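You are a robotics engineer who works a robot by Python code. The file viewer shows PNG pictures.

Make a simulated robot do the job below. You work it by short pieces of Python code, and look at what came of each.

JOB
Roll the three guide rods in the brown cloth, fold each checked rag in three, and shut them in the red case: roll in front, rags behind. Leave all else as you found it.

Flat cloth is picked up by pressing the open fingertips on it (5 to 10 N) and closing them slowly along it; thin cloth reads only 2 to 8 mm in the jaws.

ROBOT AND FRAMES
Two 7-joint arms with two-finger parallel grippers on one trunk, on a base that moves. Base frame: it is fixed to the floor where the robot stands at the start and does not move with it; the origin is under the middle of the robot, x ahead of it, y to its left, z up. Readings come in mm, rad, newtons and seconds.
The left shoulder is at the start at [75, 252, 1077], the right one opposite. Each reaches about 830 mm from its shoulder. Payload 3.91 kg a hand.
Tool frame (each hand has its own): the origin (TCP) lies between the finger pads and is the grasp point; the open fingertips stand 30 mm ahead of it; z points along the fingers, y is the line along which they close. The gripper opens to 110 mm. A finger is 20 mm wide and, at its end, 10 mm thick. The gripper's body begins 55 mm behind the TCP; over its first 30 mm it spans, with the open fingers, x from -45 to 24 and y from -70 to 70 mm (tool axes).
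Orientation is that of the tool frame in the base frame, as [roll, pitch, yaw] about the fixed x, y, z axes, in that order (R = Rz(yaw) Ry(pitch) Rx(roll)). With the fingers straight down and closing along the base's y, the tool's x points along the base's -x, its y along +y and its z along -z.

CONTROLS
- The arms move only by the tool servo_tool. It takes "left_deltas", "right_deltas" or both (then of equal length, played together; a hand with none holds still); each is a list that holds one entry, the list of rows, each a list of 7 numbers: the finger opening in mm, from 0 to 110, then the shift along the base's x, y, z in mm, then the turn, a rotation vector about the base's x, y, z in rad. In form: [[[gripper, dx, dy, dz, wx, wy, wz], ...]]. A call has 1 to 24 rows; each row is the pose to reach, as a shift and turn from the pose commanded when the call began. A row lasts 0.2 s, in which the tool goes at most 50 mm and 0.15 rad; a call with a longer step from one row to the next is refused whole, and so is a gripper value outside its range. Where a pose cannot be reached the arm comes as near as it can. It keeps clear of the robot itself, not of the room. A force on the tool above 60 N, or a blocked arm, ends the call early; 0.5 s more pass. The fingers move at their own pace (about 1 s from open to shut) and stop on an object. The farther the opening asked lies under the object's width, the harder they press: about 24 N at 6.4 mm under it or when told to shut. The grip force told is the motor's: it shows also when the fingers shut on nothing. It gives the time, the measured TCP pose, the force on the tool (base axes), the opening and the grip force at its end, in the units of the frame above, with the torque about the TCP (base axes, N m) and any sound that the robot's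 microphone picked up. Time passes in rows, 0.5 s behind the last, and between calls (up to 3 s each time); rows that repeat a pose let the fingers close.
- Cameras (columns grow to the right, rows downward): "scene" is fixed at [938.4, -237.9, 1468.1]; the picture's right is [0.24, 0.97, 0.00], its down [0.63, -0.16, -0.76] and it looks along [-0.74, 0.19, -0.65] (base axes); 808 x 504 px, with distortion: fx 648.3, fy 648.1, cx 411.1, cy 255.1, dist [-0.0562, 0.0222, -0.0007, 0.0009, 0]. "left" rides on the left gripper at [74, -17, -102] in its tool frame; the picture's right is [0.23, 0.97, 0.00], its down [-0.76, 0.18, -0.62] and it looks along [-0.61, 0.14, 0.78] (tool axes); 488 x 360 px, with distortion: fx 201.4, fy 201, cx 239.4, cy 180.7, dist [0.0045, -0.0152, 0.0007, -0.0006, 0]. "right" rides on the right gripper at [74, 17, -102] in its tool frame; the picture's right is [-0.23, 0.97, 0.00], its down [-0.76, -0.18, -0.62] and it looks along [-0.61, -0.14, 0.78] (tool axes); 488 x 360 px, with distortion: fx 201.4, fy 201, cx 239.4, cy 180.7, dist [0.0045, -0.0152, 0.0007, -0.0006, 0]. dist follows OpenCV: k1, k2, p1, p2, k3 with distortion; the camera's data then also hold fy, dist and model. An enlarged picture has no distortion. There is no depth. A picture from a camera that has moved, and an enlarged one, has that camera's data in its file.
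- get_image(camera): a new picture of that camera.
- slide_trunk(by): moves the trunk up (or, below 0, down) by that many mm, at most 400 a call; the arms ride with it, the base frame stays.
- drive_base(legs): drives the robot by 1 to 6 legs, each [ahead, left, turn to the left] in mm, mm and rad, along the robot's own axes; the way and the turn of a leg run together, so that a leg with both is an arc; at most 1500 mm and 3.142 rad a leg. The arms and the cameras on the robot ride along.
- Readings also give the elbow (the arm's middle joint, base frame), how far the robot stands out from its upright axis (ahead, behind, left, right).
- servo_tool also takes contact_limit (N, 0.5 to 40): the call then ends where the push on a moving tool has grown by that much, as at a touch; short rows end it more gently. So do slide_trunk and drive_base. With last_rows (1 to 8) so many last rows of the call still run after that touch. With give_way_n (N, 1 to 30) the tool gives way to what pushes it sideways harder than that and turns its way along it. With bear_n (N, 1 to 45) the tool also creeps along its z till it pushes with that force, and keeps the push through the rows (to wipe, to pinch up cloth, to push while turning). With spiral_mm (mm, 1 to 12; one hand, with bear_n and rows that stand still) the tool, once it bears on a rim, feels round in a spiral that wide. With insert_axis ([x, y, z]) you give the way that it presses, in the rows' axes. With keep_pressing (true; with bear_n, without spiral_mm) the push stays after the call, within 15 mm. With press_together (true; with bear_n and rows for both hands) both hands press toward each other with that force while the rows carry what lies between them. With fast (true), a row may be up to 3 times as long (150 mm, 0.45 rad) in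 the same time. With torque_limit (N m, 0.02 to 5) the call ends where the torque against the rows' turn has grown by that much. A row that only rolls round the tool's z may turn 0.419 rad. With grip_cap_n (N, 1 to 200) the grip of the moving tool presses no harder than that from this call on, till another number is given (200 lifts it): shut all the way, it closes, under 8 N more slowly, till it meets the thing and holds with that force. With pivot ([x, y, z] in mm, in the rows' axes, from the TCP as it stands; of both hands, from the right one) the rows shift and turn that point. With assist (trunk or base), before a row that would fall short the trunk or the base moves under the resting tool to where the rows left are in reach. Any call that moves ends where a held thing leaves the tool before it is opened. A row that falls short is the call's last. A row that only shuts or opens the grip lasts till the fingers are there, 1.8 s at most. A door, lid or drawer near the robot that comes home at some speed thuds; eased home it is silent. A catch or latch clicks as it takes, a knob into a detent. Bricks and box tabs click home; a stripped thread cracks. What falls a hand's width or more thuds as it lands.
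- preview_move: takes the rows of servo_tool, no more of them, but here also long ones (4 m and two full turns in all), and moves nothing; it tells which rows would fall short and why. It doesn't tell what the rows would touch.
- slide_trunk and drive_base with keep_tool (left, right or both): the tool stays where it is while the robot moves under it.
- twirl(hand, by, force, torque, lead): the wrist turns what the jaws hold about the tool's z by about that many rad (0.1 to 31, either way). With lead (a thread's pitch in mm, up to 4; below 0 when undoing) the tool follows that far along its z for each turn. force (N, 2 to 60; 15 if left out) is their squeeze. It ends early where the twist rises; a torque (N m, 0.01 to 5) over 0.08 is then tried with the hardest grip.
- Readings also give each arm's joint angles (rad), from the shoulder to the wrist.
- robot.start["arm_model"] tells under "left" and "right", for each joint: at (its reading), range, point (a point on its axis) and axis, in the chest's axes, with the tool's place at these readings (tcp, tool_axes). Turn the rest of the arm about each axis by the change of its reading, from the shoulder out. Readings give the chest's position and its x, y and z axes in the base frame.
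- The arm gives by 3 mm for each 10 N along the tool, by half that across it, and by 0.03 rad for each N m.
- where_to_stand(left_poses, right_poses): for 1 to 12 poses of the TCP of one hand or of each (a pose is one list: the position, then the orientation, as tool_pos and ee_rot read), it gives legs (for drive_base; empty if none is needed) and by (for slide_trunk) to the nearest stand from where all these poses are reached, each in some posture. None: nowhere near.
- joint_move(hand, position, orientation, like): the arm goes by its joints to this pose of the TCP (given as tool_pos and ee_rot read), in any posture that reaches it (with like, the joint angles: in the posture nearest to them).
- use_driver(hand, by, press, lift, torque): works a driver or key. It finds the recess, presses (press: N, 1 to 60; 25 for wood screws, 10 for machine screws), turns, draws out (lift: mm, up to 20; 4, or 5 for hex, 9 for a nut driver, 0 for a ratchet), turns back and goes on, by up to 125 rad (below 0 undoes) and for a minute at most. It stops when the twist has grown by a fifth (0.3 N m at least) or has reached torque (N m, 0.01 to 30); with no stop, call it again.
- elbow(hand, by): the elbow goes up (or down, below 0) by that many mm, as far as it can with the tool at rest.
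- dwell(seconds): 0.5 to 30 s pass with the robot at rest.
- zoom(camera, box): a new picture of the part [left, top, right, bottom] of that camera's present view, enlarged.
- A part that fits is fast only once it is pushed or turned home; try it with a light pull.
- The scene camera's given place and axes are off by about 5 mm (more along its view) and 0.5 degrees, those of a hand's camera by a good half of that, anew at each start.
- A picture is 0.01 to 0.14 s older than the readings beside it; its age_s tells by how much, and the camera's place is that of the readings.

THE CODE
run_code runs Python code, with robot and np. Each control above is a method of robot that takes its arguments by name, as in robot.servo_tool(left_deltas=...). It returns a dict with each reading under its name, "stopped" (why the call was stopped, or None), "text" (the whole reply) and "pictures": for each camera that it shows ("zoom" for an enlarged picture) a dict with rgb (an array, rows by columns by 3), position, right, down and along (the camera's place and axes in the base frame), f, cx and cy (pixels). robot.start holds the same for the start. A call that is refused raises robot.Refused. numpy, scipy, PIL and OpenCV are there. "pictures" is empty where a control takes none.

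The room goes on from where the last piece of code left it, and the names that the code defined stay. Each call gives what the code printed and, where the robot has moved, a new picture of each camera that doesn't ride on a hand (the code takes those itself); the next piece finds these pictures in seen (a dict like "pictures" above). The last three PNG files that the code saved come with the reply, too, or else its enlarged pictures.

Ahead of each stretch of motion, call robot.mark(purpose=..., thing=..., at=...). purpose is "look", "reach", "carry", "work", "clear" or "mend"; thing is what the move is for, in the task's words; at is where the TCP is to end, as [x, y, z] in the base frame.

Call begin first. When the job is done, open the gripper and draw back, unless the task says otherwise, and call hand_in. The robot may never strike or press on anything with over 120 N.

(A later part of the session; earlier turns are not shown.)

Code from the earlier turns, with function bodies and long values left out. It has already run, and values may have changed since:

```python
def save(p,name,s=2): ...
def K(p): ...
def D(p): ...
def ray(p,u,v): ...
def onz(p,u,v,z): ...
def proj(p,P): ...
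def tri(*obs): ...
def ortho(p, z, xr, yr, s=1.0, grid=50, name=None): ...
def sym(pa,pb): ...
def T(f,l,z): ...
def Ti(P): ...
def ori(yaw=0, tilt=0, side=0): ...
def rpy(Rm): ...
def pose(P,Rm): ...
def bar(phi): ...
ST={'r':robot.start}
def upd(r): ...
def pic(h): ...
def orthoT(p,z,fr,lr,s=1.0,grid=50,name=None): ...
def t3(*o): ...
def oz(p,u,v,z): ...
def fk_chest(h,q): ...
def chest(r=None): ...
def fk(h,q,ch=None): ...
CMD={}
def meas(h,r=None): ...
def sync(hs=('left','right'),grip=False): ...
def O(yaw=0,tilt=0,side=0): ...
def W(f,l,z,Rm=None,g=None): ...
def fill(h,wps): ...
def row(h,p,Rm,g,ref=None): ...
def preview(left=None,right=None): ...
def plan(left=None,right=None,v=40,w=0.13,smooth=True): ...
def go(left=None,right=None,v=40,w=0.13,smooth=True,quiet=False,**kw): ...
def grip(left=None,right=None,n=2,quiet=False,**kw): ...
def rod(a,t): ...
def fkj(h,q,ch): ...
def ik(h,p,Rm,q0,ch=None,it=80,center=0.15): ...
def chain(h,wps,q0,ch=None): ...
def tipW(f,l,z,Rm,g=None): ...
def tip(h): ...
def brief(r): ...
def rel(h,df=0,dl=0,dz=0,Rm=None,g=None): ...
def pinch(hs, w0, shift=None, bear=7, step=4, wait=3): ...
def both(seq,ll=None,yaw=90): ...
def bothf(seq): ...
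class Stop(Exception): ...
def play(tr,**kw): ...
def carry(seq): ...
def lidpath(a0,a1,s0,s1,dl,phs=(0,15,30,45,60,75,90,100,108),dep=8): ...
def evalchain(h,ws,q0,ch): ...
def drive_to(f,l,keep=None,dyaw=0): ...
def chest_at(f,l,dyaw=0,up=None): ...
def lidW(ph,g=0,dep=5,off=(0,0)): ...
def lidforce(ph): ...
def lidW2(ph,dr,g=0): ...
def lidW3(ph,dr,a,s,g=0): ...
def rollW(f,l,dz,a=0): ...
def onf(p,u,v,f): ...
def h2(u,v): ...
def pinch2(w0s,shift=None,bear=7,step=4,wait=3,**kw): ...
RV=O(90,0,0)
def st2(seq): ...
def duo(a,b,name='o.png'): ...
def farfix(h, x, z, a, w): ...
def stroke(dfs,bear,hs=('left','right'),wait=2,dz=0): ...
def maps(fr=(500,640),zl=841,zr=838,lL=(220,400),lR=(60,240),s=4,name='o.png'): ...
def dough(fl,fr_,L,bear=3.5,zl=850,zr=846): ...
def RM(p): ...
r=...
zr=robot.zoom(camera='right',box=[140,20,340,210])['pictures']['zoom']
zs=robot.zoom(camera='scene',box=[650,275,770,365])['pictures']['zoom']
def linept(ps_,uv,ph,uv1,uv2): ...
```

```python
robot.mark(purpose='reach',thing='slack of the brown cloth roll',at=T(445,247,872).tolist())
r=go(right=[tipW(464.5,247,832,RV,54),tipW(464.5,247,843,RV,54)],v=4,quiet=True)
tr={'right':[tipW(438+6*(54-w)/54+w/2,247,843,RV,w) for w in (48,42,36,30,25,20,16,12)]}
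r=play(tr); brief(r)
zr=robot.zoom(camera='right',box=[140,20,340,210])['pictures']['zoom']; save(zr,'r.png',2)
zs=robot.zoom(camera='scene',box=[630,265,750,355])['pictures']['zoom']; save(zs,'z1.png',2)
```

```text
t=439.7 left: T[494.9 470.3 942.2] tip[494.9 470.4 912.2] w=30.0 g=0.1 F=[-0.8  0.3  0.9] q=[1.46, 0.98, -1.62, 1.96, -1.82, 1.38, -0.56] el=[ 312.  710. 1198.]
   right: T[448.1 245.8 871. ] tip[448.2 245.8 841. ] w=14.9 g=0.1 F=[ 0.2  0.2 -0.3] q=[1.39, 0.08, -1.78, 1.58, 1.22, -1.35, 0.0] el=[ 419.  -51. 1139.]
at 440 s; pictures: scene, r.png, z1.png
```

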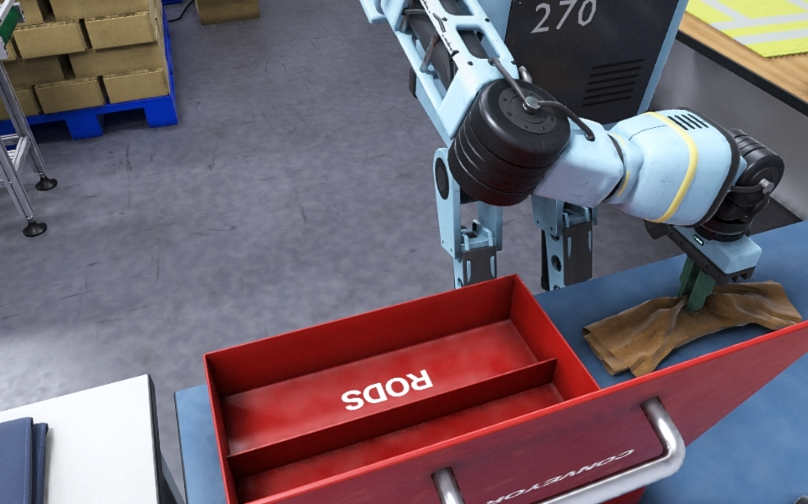

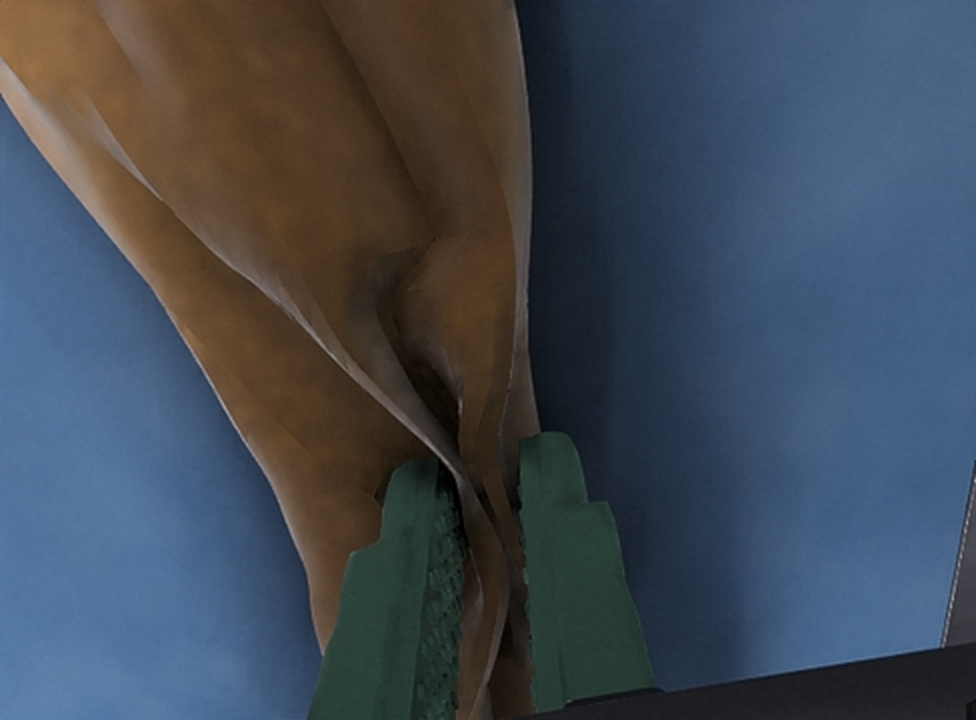

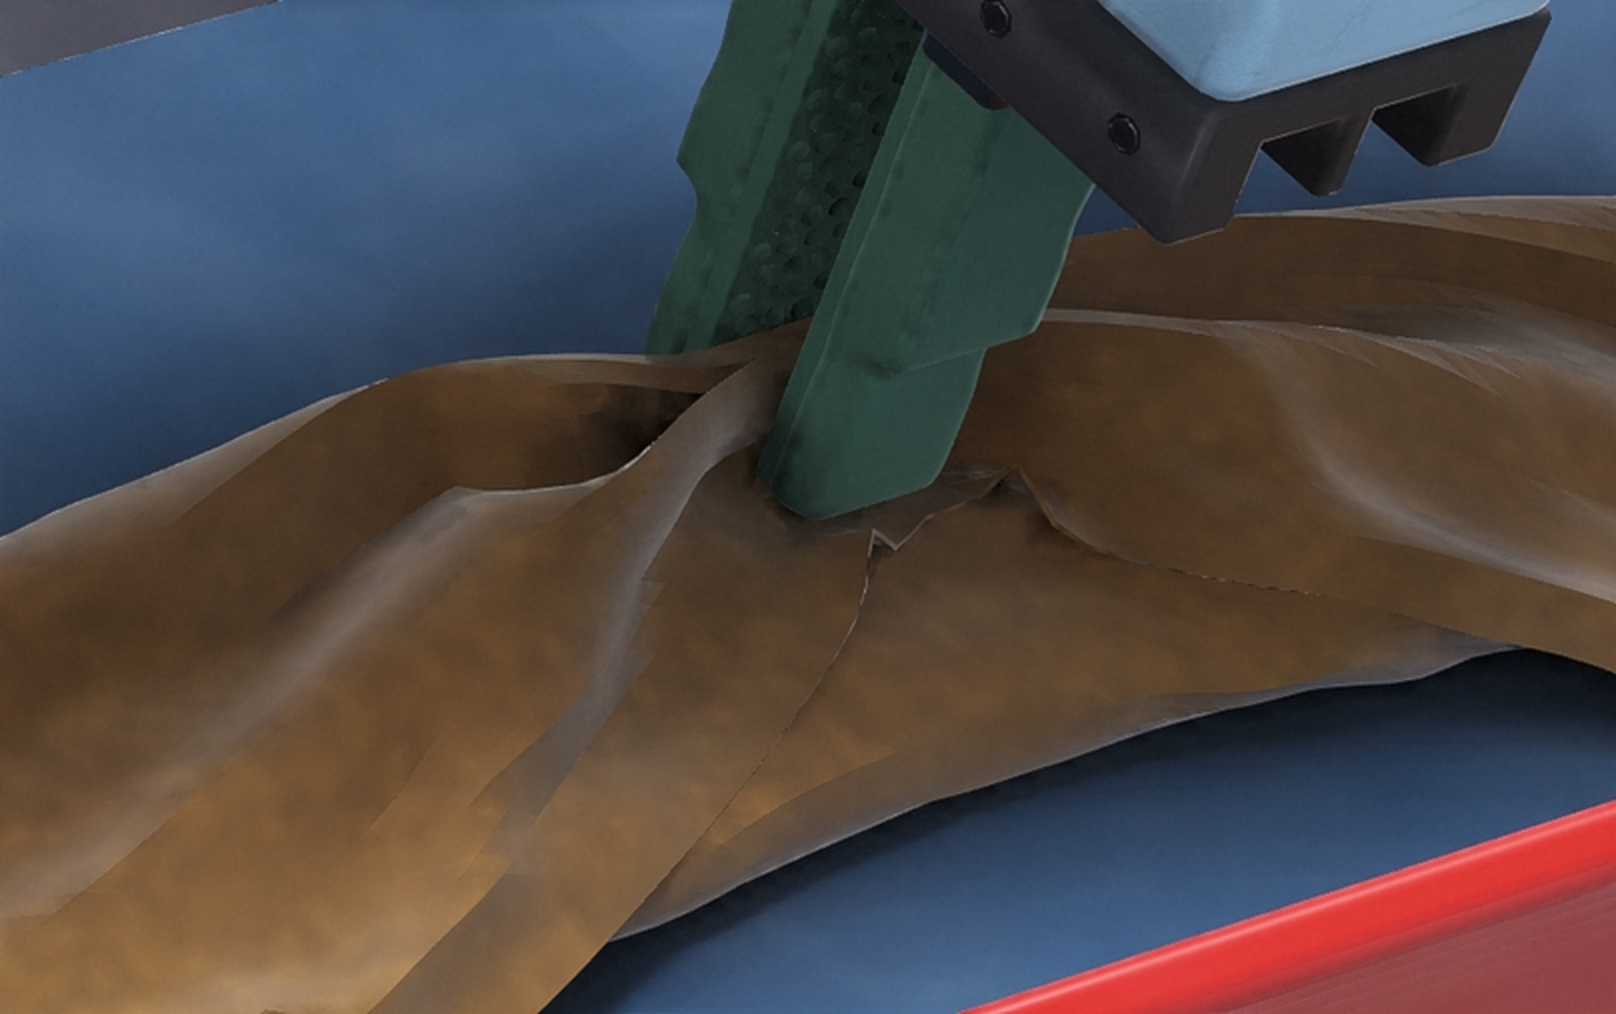

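```python
r=play({'right':[tipW(448.5,247,842.5,RV,w) for w in (8,0,0)]},grip_cap_n=200); brief(r)
robot.mark(purpose='carry',thing='roll of rods',at=T(452,247,885).tolist())
r=go(right=[tipW(451,247,853,RV,0)],v=3)
zr=robot.zoom(camera='right',box=[140,20,340,210])['pictures']['zoom']; save(zr,'r.png',2)
zs=robot.zoom(camera='scene',box=[630,265,750,355])['pictures']['zoom']; save(zs,'z1.png',2)
```

```text
t=441.0 left: T[494.7 470.3 942.1] tip[494.7 470.4 912.1] w=30.0 g=0.1 F=[-0.8  0.2  0.8] q=[1.46, 0.98, -1.62, 1.96, -1.82, 1.38, -0.56] el=[ 312.  710. 1198.]
   right: T[447.9 246.4 871.2] tip[448.1 246.3 841.2] w=2.7 g=22.4 F=[-0.1  0.2  3. ] q=[1.39, 0.08, -1.78, 1.58, 1.22, -1.35, 0.0] el=[ 419.  -51. 1139.]
t=442.1 left: T[495.  470.3 942.4] tip[495.  470.4 912.4] w=30.0 g=0.0 F=[-0.8  0.2  0.9] q=[1.46, 0.98, -1.62, 1.96, -1.82, 1.38, -0.56] el=[ 312.  710. 1198.]
   right: T[450.4 246.3 880.7] tip[450.5 246.2 850.7] w=2.7 g=22.2 F=[-0.2  0.2 -0.7] q=[1.4, 0.08, -1.77, 1.59, 1.24, -1.36, 0.0] el=[ 421.  -52. 1144.]
at 442 s; pictures: scene, r.png, z1.png
```

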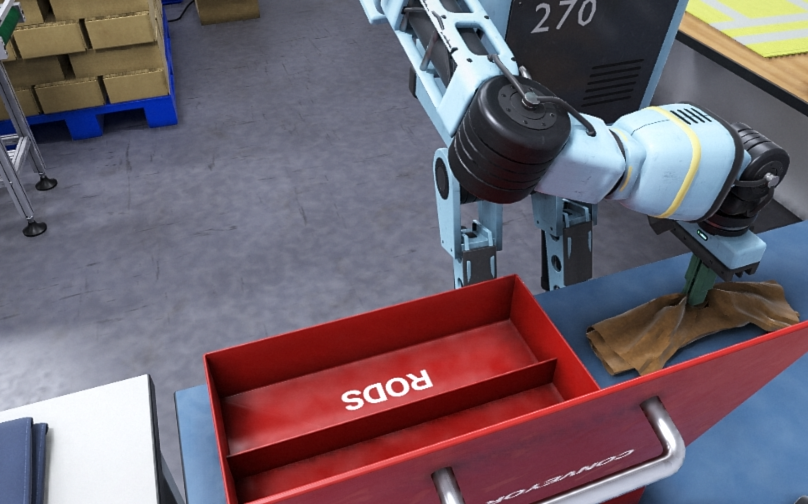

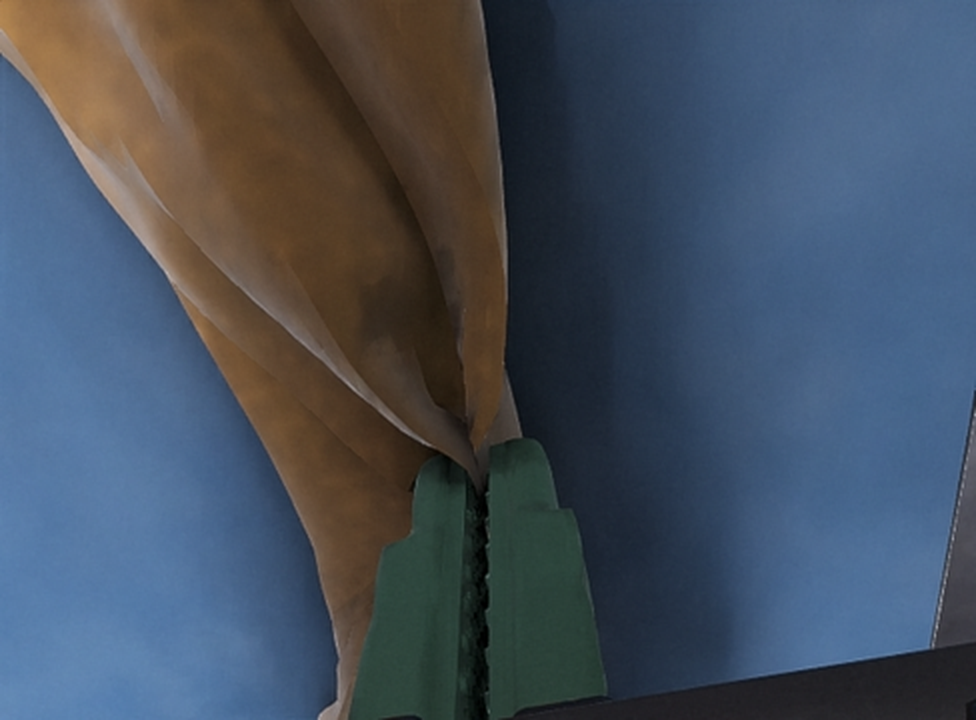

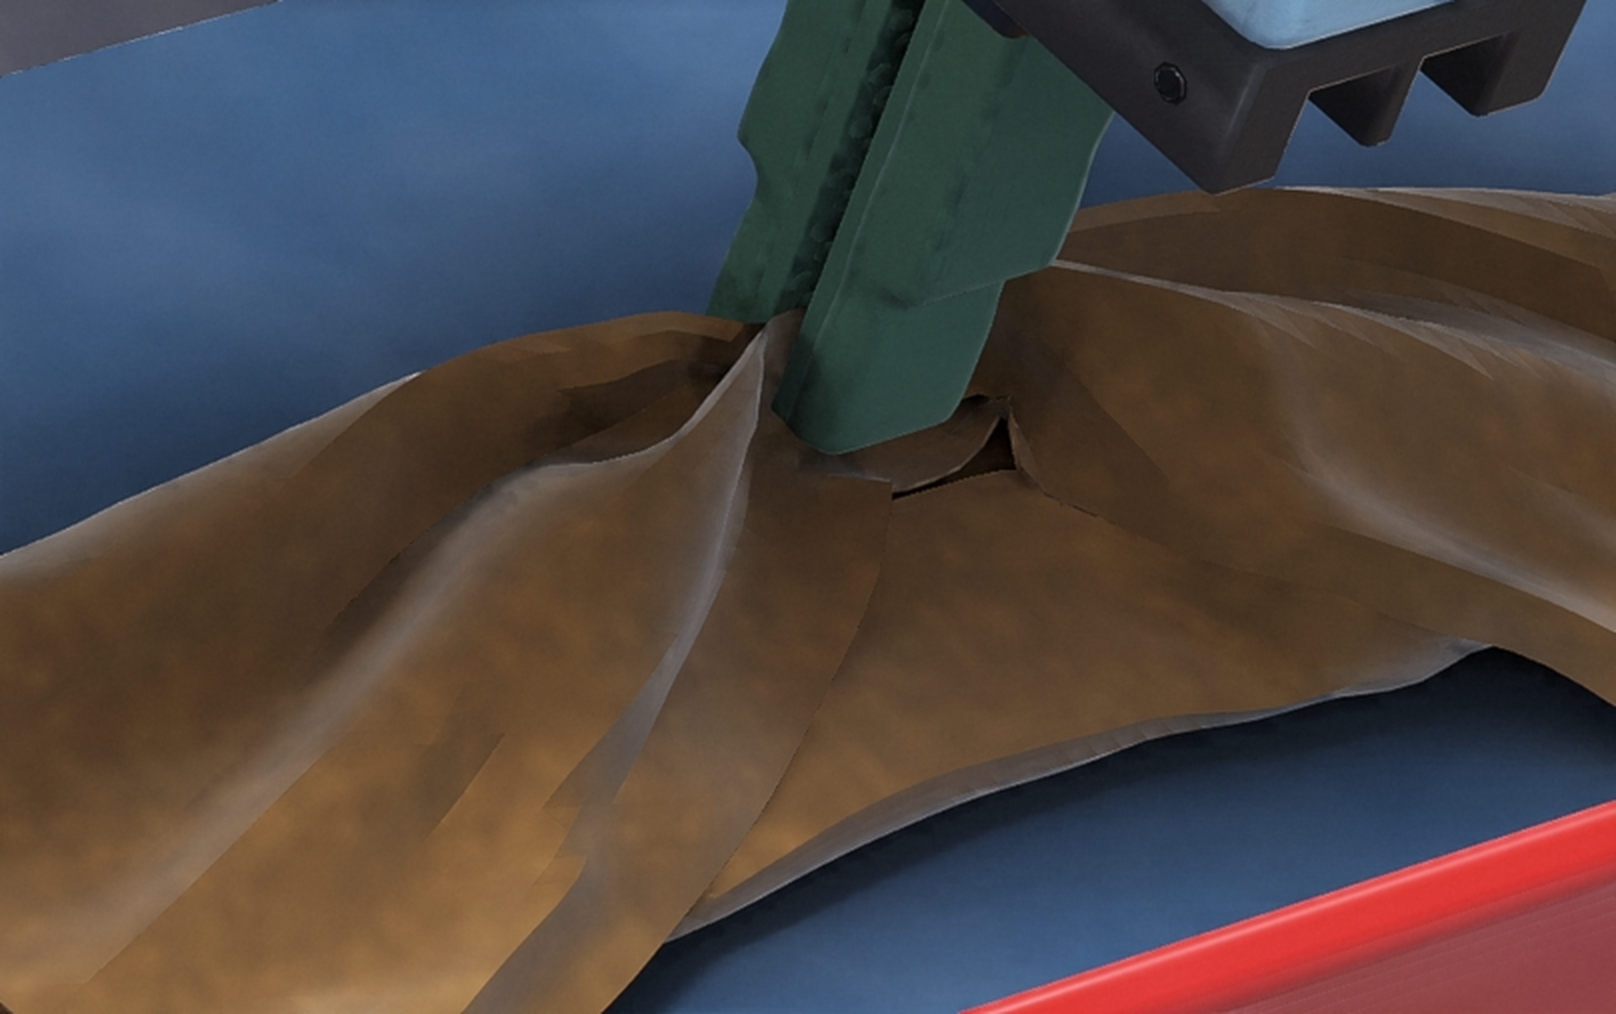

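```python
robot.mark(purpose='mend',thing='room for a finger between the rods in the roll',at=T(456,247,870).tolist())
r=go(right=[tipW(456,247,843.5,RV,0)],v=5,quiet=True)
ws=[0,0,0,13,17,21,25,29,33,36]
tr={'right':[(CMD['right'][0],RV,float(w)) for w in ws[:3]]}
r=play(tr,bear_n=5); brief(r)
tr={'right':[(CMD['right'][0],RV,float(w)) for w in ws[3:]]}
r=play(tr,bear_n=5); brief(r)
zr=robot.zoom(camera='right',box=[140,20,340,210])['pictures']['zoom']; save(zr,'r.png',2)
zs=robot.zoom(camera='scene',box=[630,265,750,355])['pictures']['zoom']; save(zs,'z1.png',2)
pr=pic('right'); _=orthoT(pr,833,(400,540),(130,300),5,grid=10,name='o.png')
```

```text
t=444.0 left: T[494.7 470.2 941.9] tip[494.6 470.3 911.9] w=30.0 g=0.0 F=[-0.8  0.1  0.9] q=[1.46, 0.98, -1.62, 1.96, -1.82, 1.38, -0.56] el=[ 312.  710. 1198.]
   right: T[455.5 246.6 870.8] tip[455.6 246.5 840.8] w=2.7 g=22.5 F=[ 0.3 -0.6  5.3] q=[1.39, 0.08, -1.78, 1.55, 1.23, -1.35, -0.02] el=[ 419.  -49. 1139.]
t=445.7 left: T[494.6 470.1 942.1] tip[494.5 470.2 912.1] w=30.0 g=0.1 F=[-0.8  0.1  0.9] q=[1.46, 0.98, -1.62, 1.96, -1.82, 1.38, -0.56] el=[ 312.  710. 1198.]
   right: T[456.  246.6 868.8] tip[456.1 246.6 838.8] w=35.9 g=0.1 F=[0.1 0.2 4.7] q=[1.38, 0.07, -1.78, 1.55, 1.22, -1.35, -0.02] el=[ 418.  -49. 1137.]
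at 446 s; pictures: scene, r.png, z1.png, o.png
```

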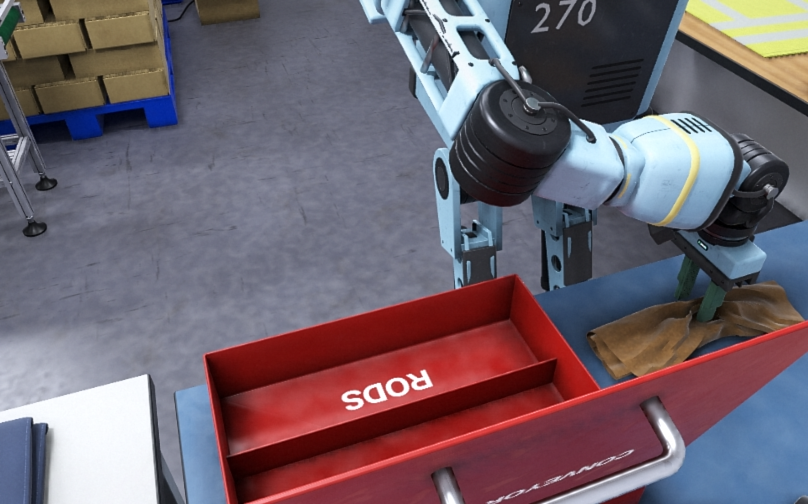

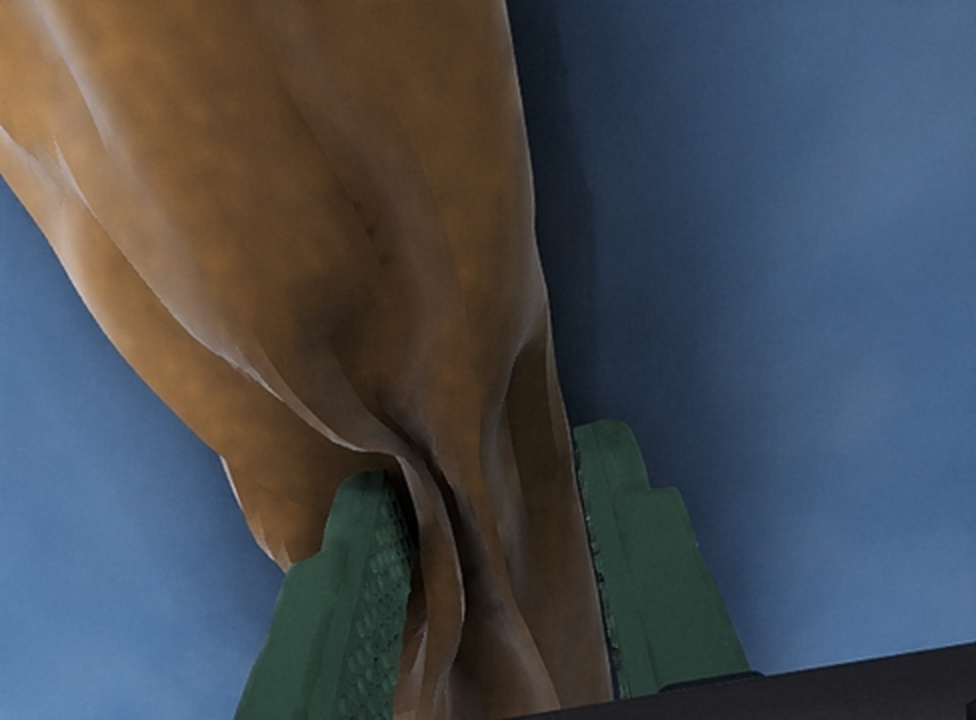

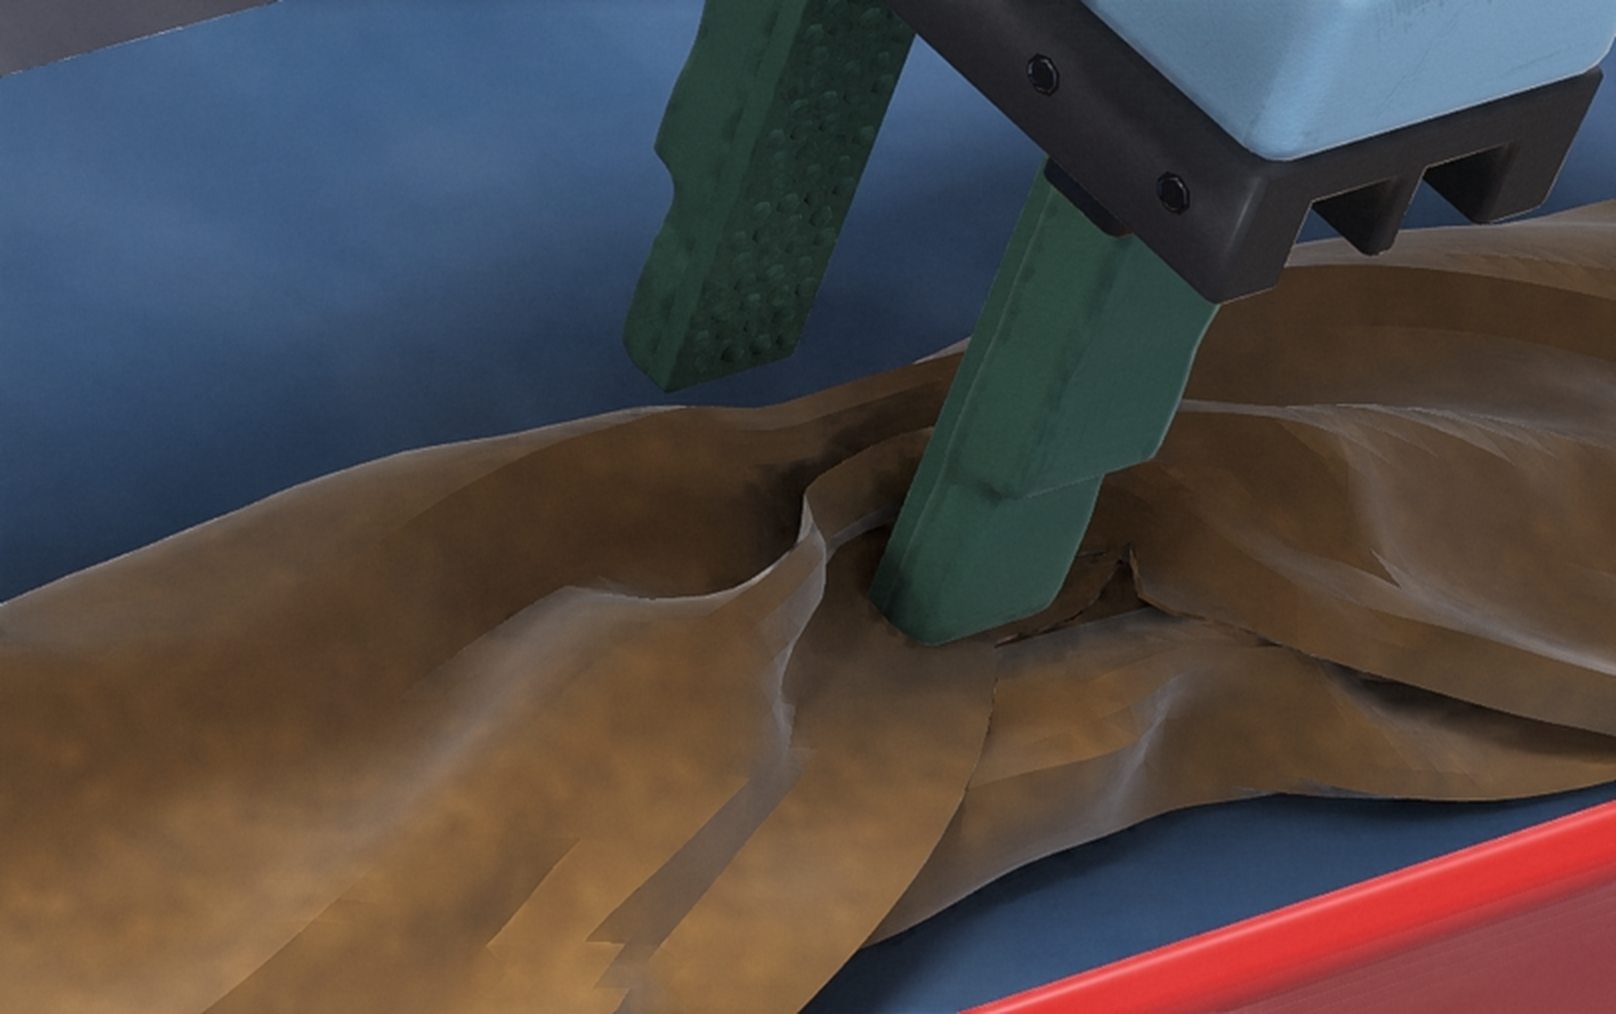

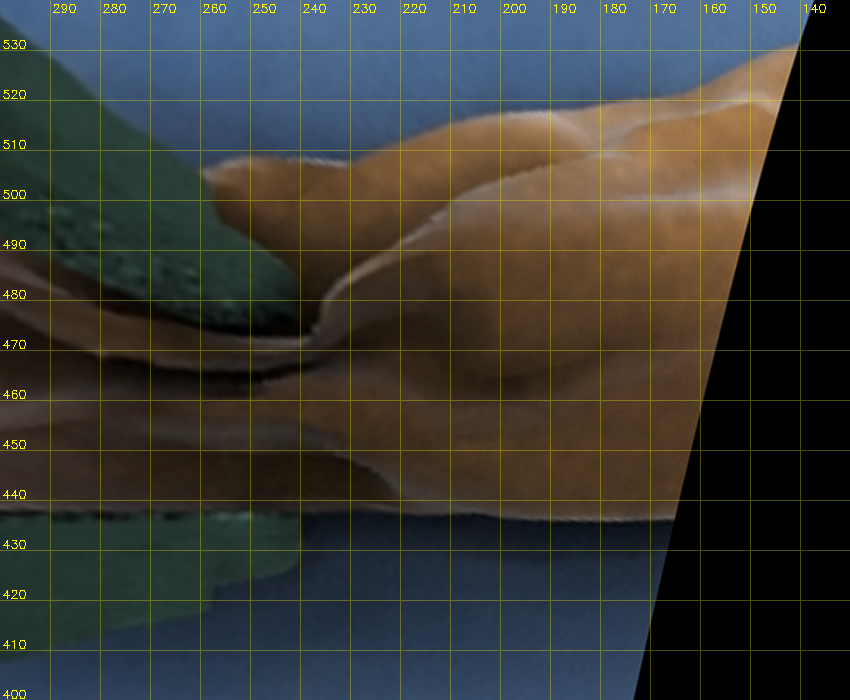

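```python
r=stroke([5,10,15,19],4,hs=('right',),wait=1)
pr=pic('right'); _=orthoT(pr,833,(400,550),(130,300),5,grid=10,name='o.png')
zs=robot.zoom(camera='scene',box=[630,265,750,355])['pictures']['zoom']; save(zs,'z1.png',2)
```

```text
t=447.1 left: T[494.5 470.6 942.3] tip[494.5 470.6 912.3] w=30.0 g=0.1 F=[-1.   0.2  0.9] q=[1.46, 0.98, -1.62, 1.96, -1.82, 1.38, -0.56] el=[ 312.  710. 1198.]
   right: T[474.1 246.3 868.4] tip[474.2 246.3 838.4] w=35.9 g=0.1 F=[-0.1  0.2  4.5] q=[1.38, 0.06, -1.76, 1.48, 1.24, -1.34, -0.09] el=[ 418.  -46. 1138.]
at 448 s; pictures: scene, o.png, z1.png
```

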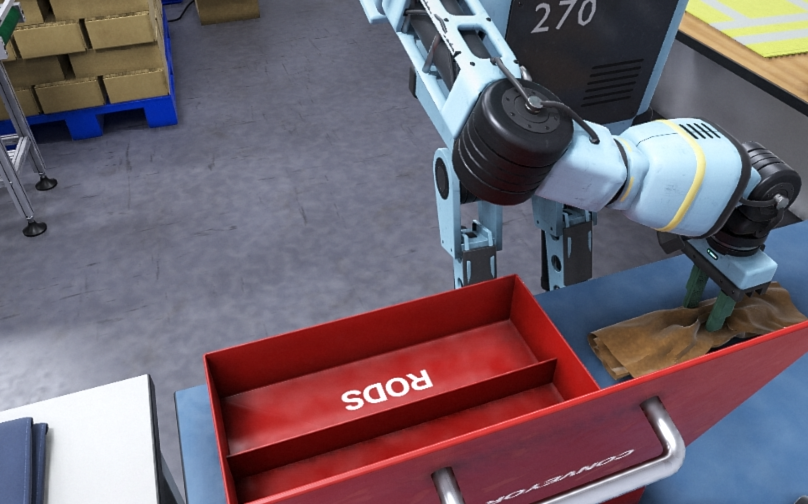

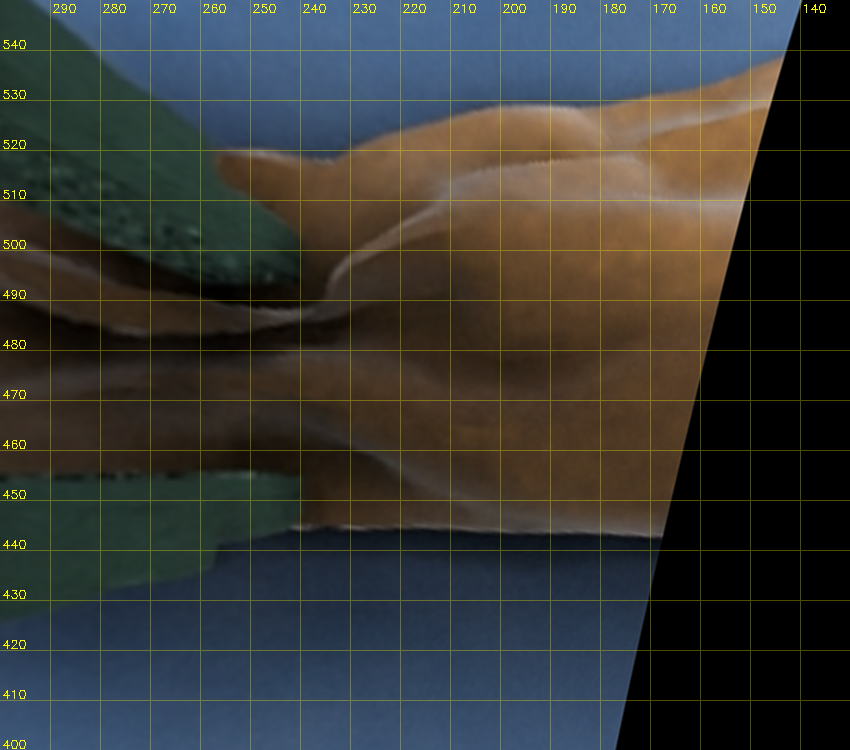

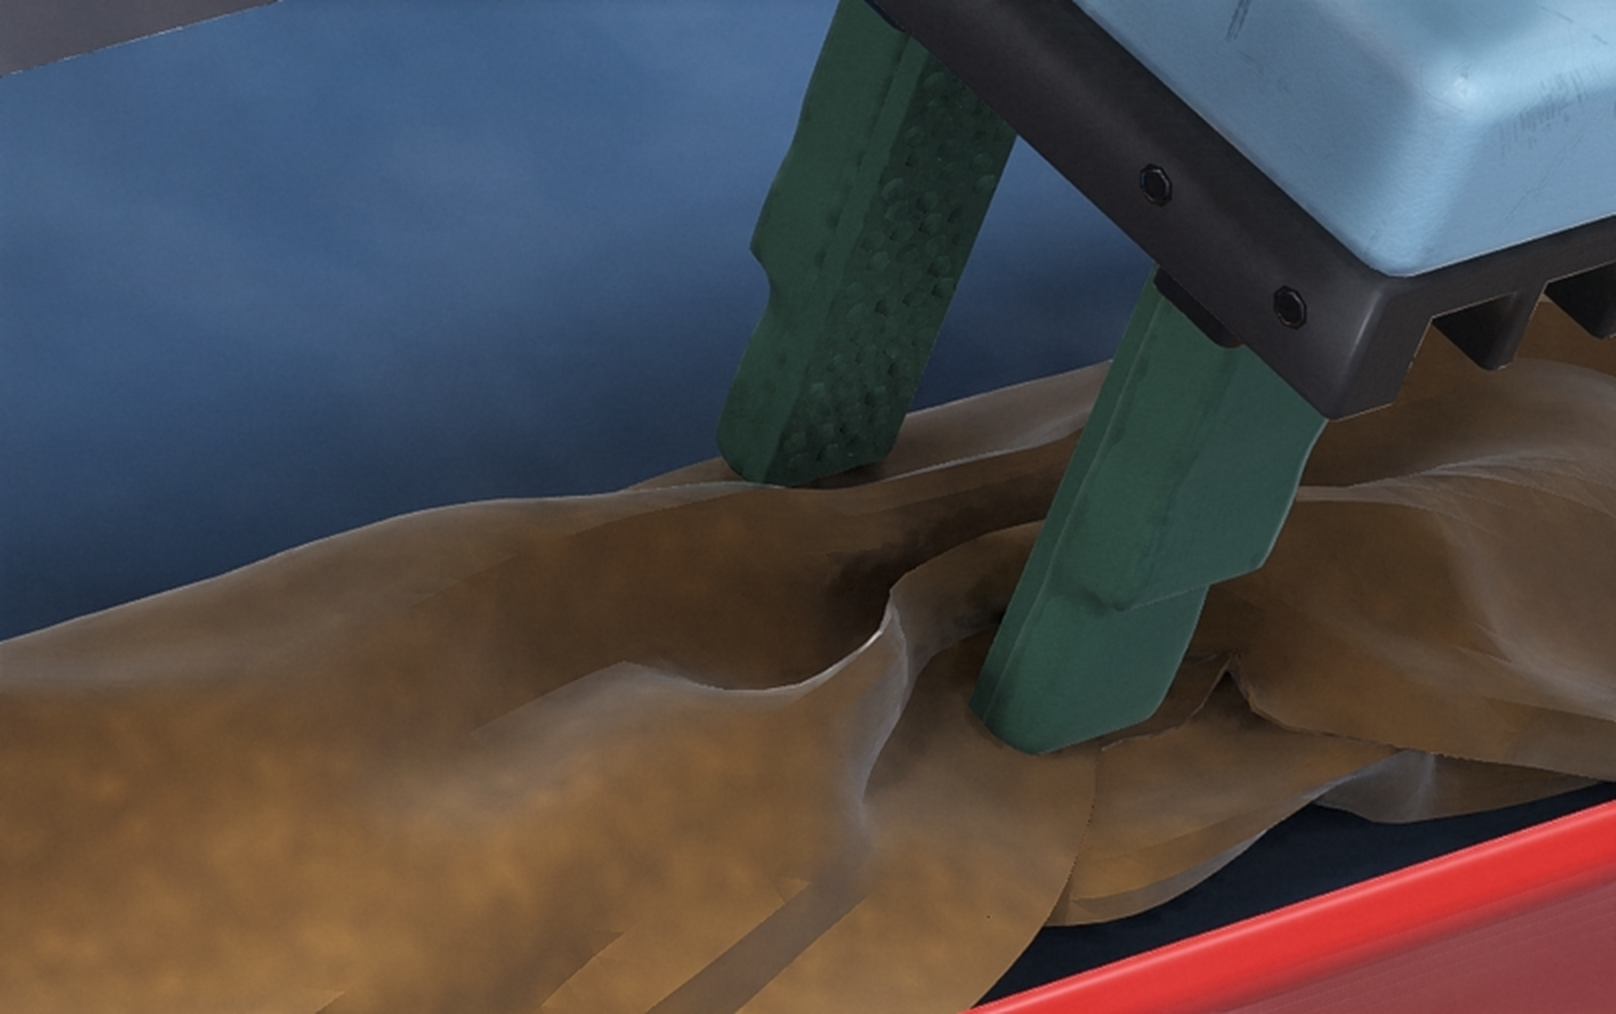

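```python
import linecache
pl=pic('left'); pr=pic('right'); ps=pic('scene')
save(ps,'s.png',2); save(pr,'r.png',3); save(pl,'l.png',3)
brief(ST['r'])
```

```text
t=447.1 left: T[494.5 470.6 942.3] tip[494.5 470.6 912.3] w=30.0 g=0.1 F=[-1.   0.2  0.9] q=[1.46, 0.98, -1.62, 1.96, -1.82, 1.38, -0.56] el=[ 312.  710. 1198.]
   right: T[474.1 246.3 868.4] tip[474.2 246.3 838.4] w=35.9 g=0.1 F=[-0.1  0.2  4.5] q=[1.38, 0.06, -1.76, 1.48, 1.24, -1.34, -0.09] el=[ 418.  -46. 1138.]
at 448 s; pictures: s.png, r.png, l.png
```

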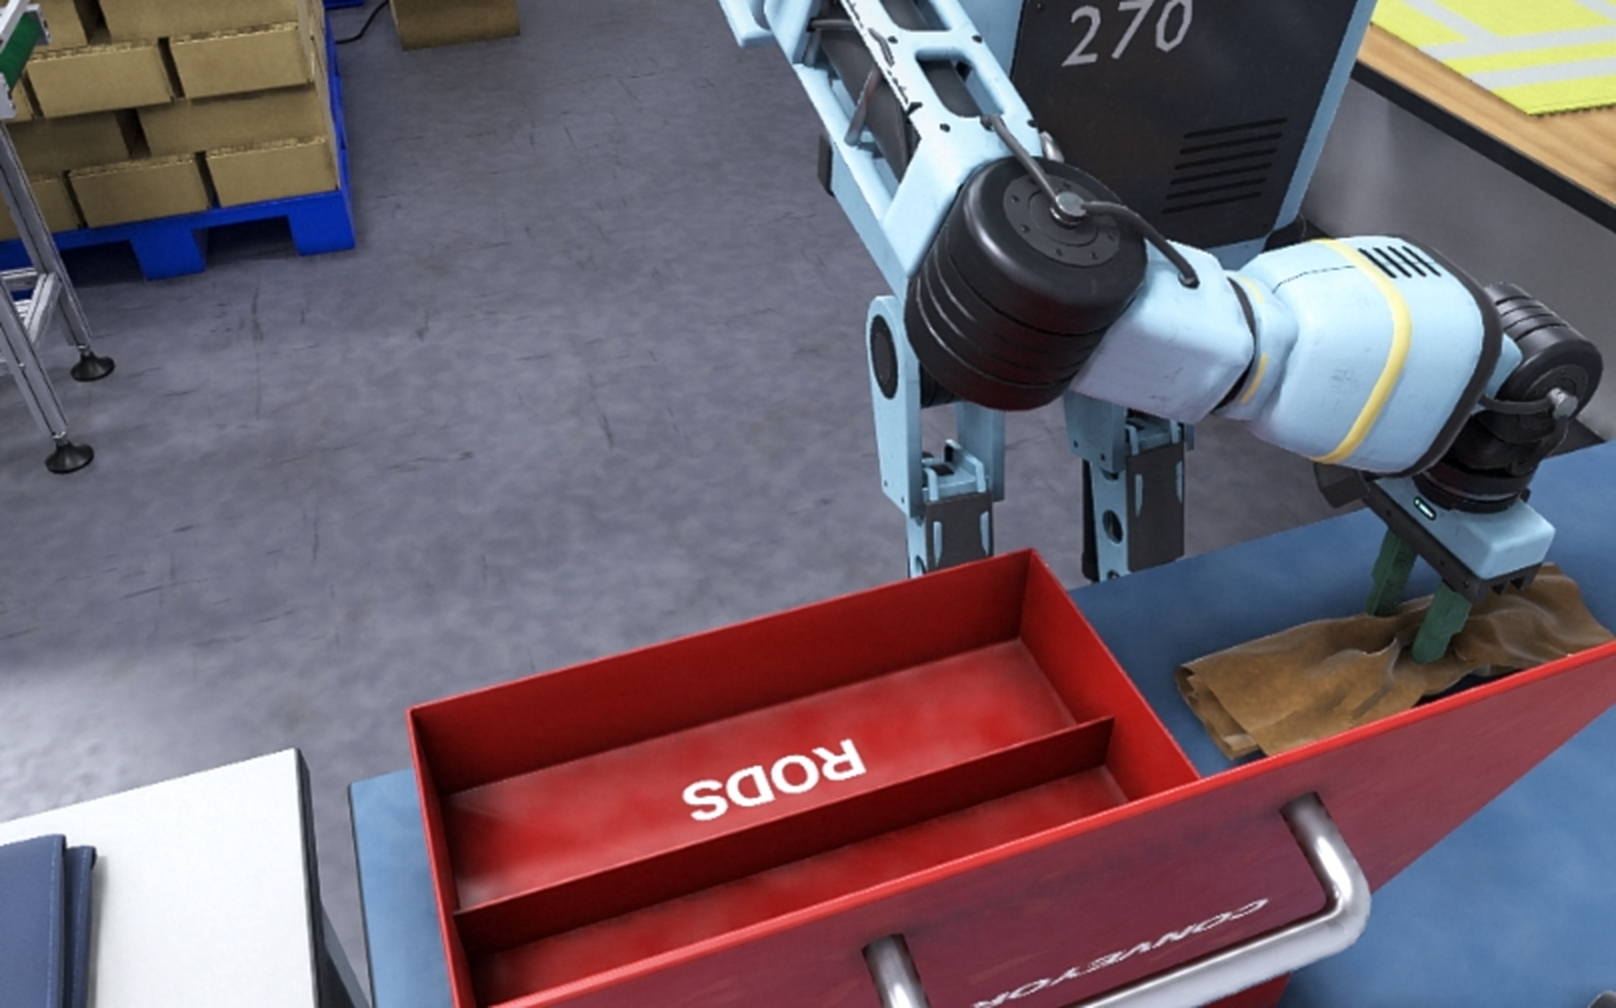

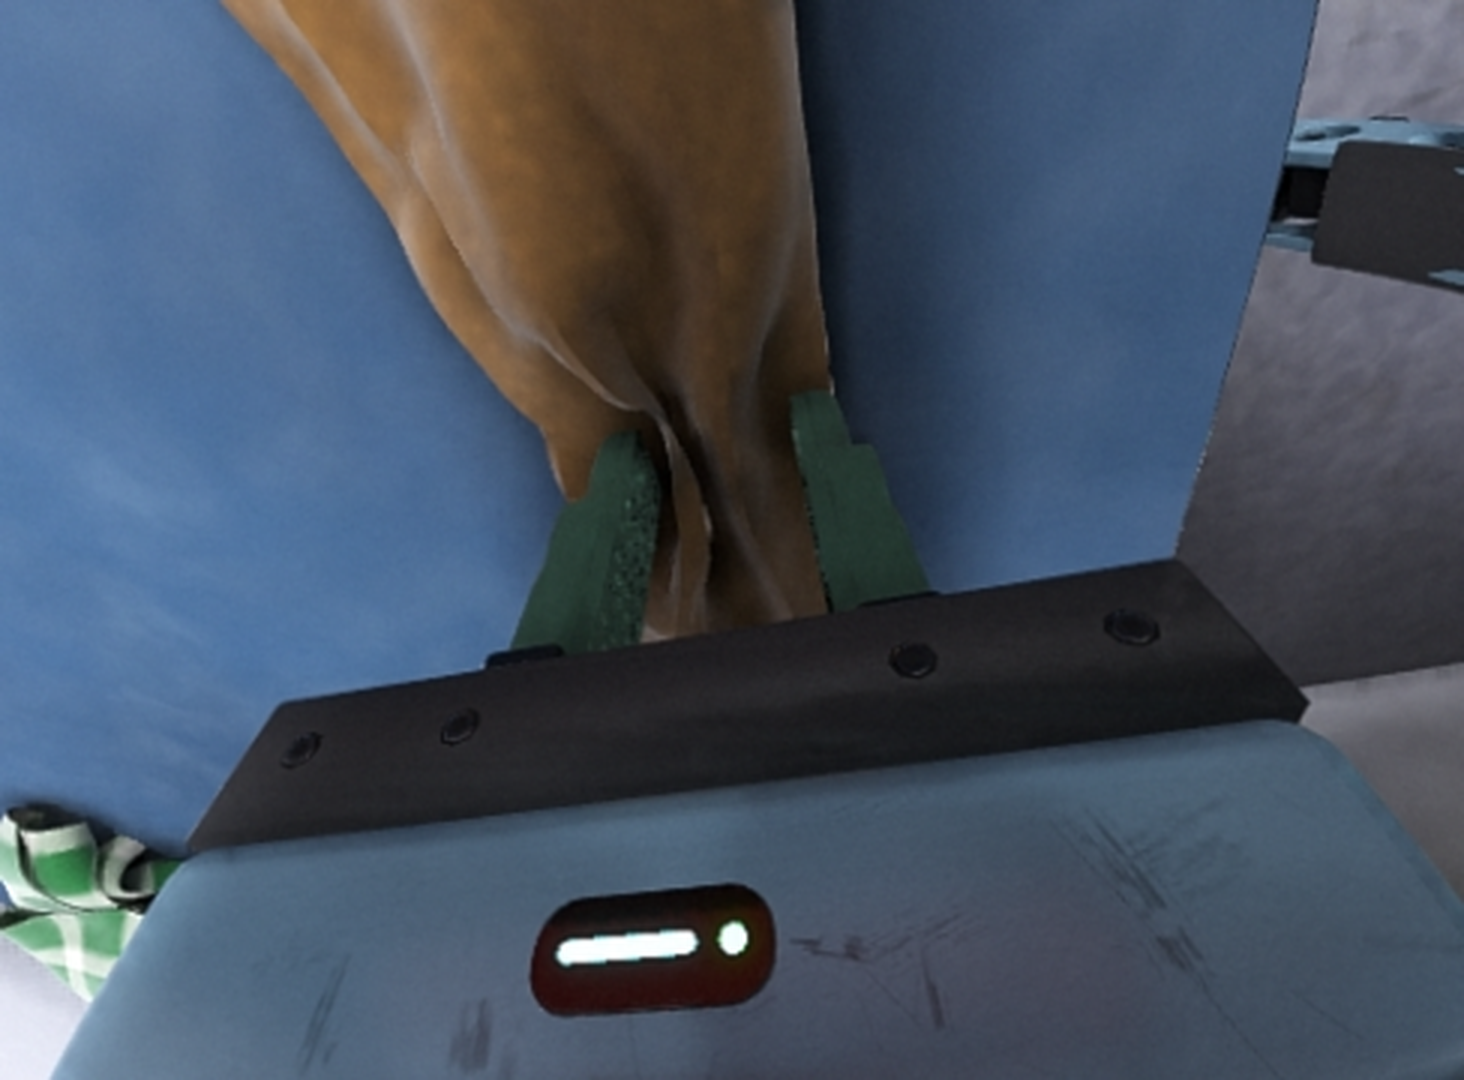

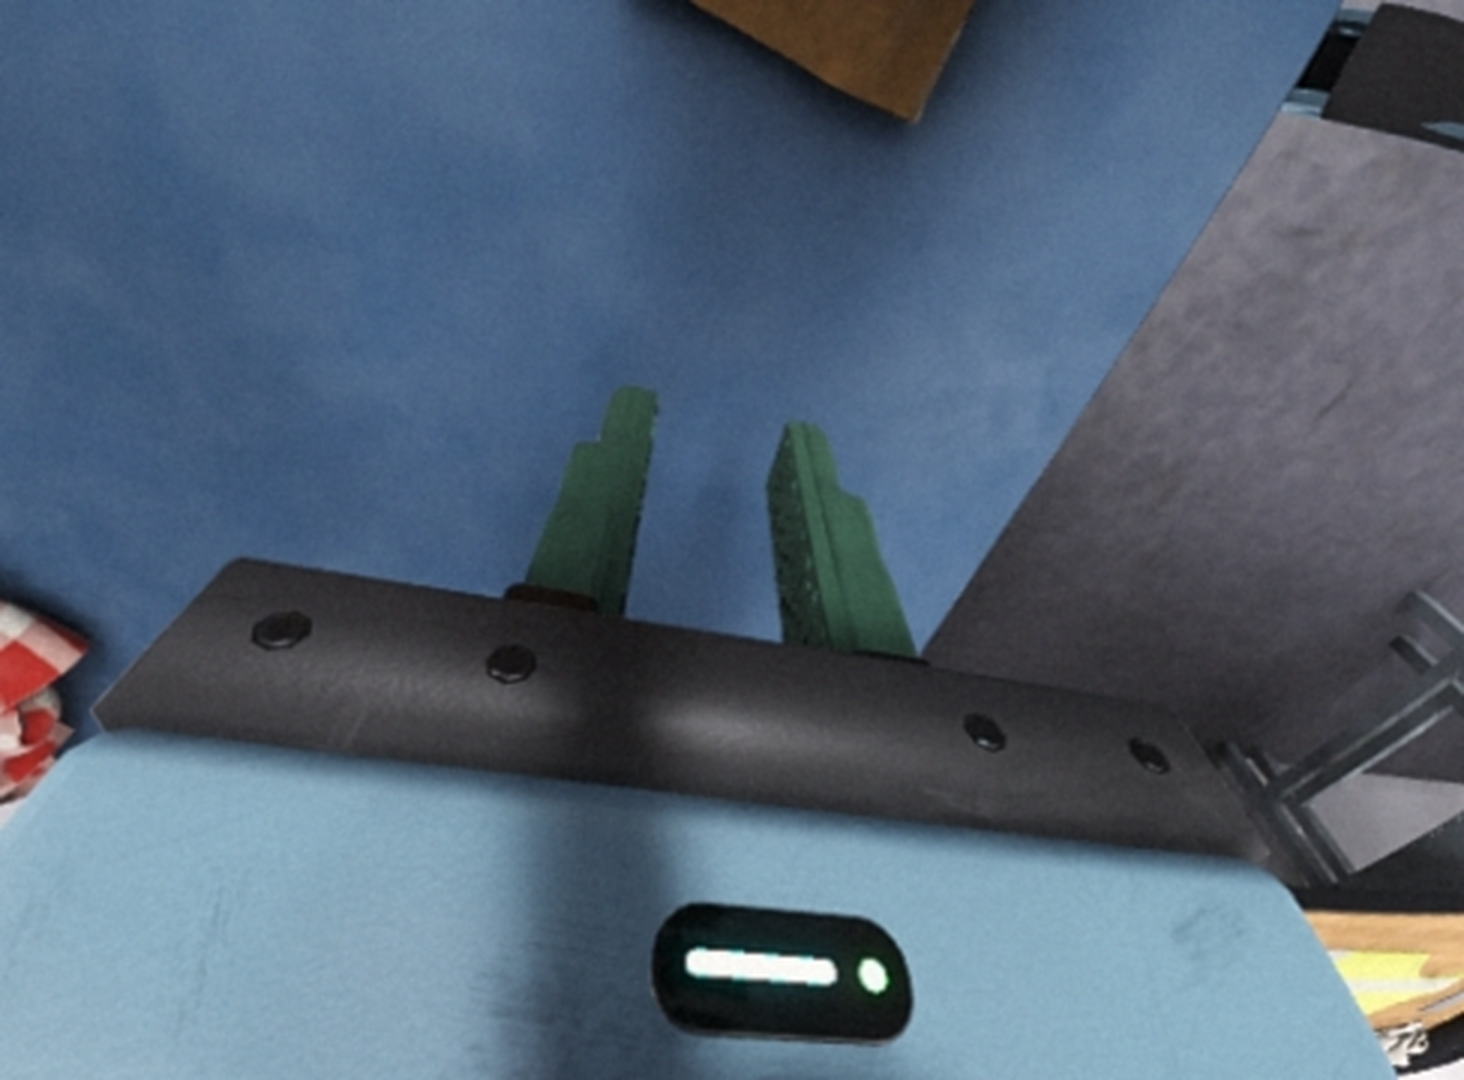

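```python
sync()
robot.mark(purpose='reach',thing='roll of guide rods in brown cloth (both ends)',at=T(483,104,855).tolist())
pL=tip('left')
r=go(left=[tipW(492,450,905,RV,50),tipW(486,410,890,RV,85),tipW(483,388,880,RV,100)],
     right=[tipW(474.5,245,862,RV,36),tipW(479,180,880,RV,70),tipW(483,104,878,RV,100)],v=[16,30,30])
pl=pic('left'); pr=pic('right'); ps=seen['scene'] if False else pic('scene')
duo(pl,pr,'d.png')
maps((420,560),832,830,(330,440),(50,170),6,'o.png')
z=robot.zoom(camera='scene',box=[570,260,808,400])['pictures']['zoom']; save(z,'z.png',1)
```

```text
t=450.0 left: T[483.1 388.1 909.9] tip[482.9 387.9 879.9] w=99.6 g=0.2 F=[-1.   0.3  0.8] q=[1.41, 0.77, -1.67, 1.94, -1.89, 1.36, -0.35] el=[ 355.  660. 1172.]
   right: T[482.6 103.8 906.8] tip[482.5 103.7 876.8] w=99.9 g=0.2 F=[ 0.1  0.4 -0.3] q=[1.47, 0.48, -1.74, 1.83, 1.28, -1.36, -0.19] el=[ 402. -183. 1172.]
at 450 s; pictures: scene, d.png, o.png, z.png
```

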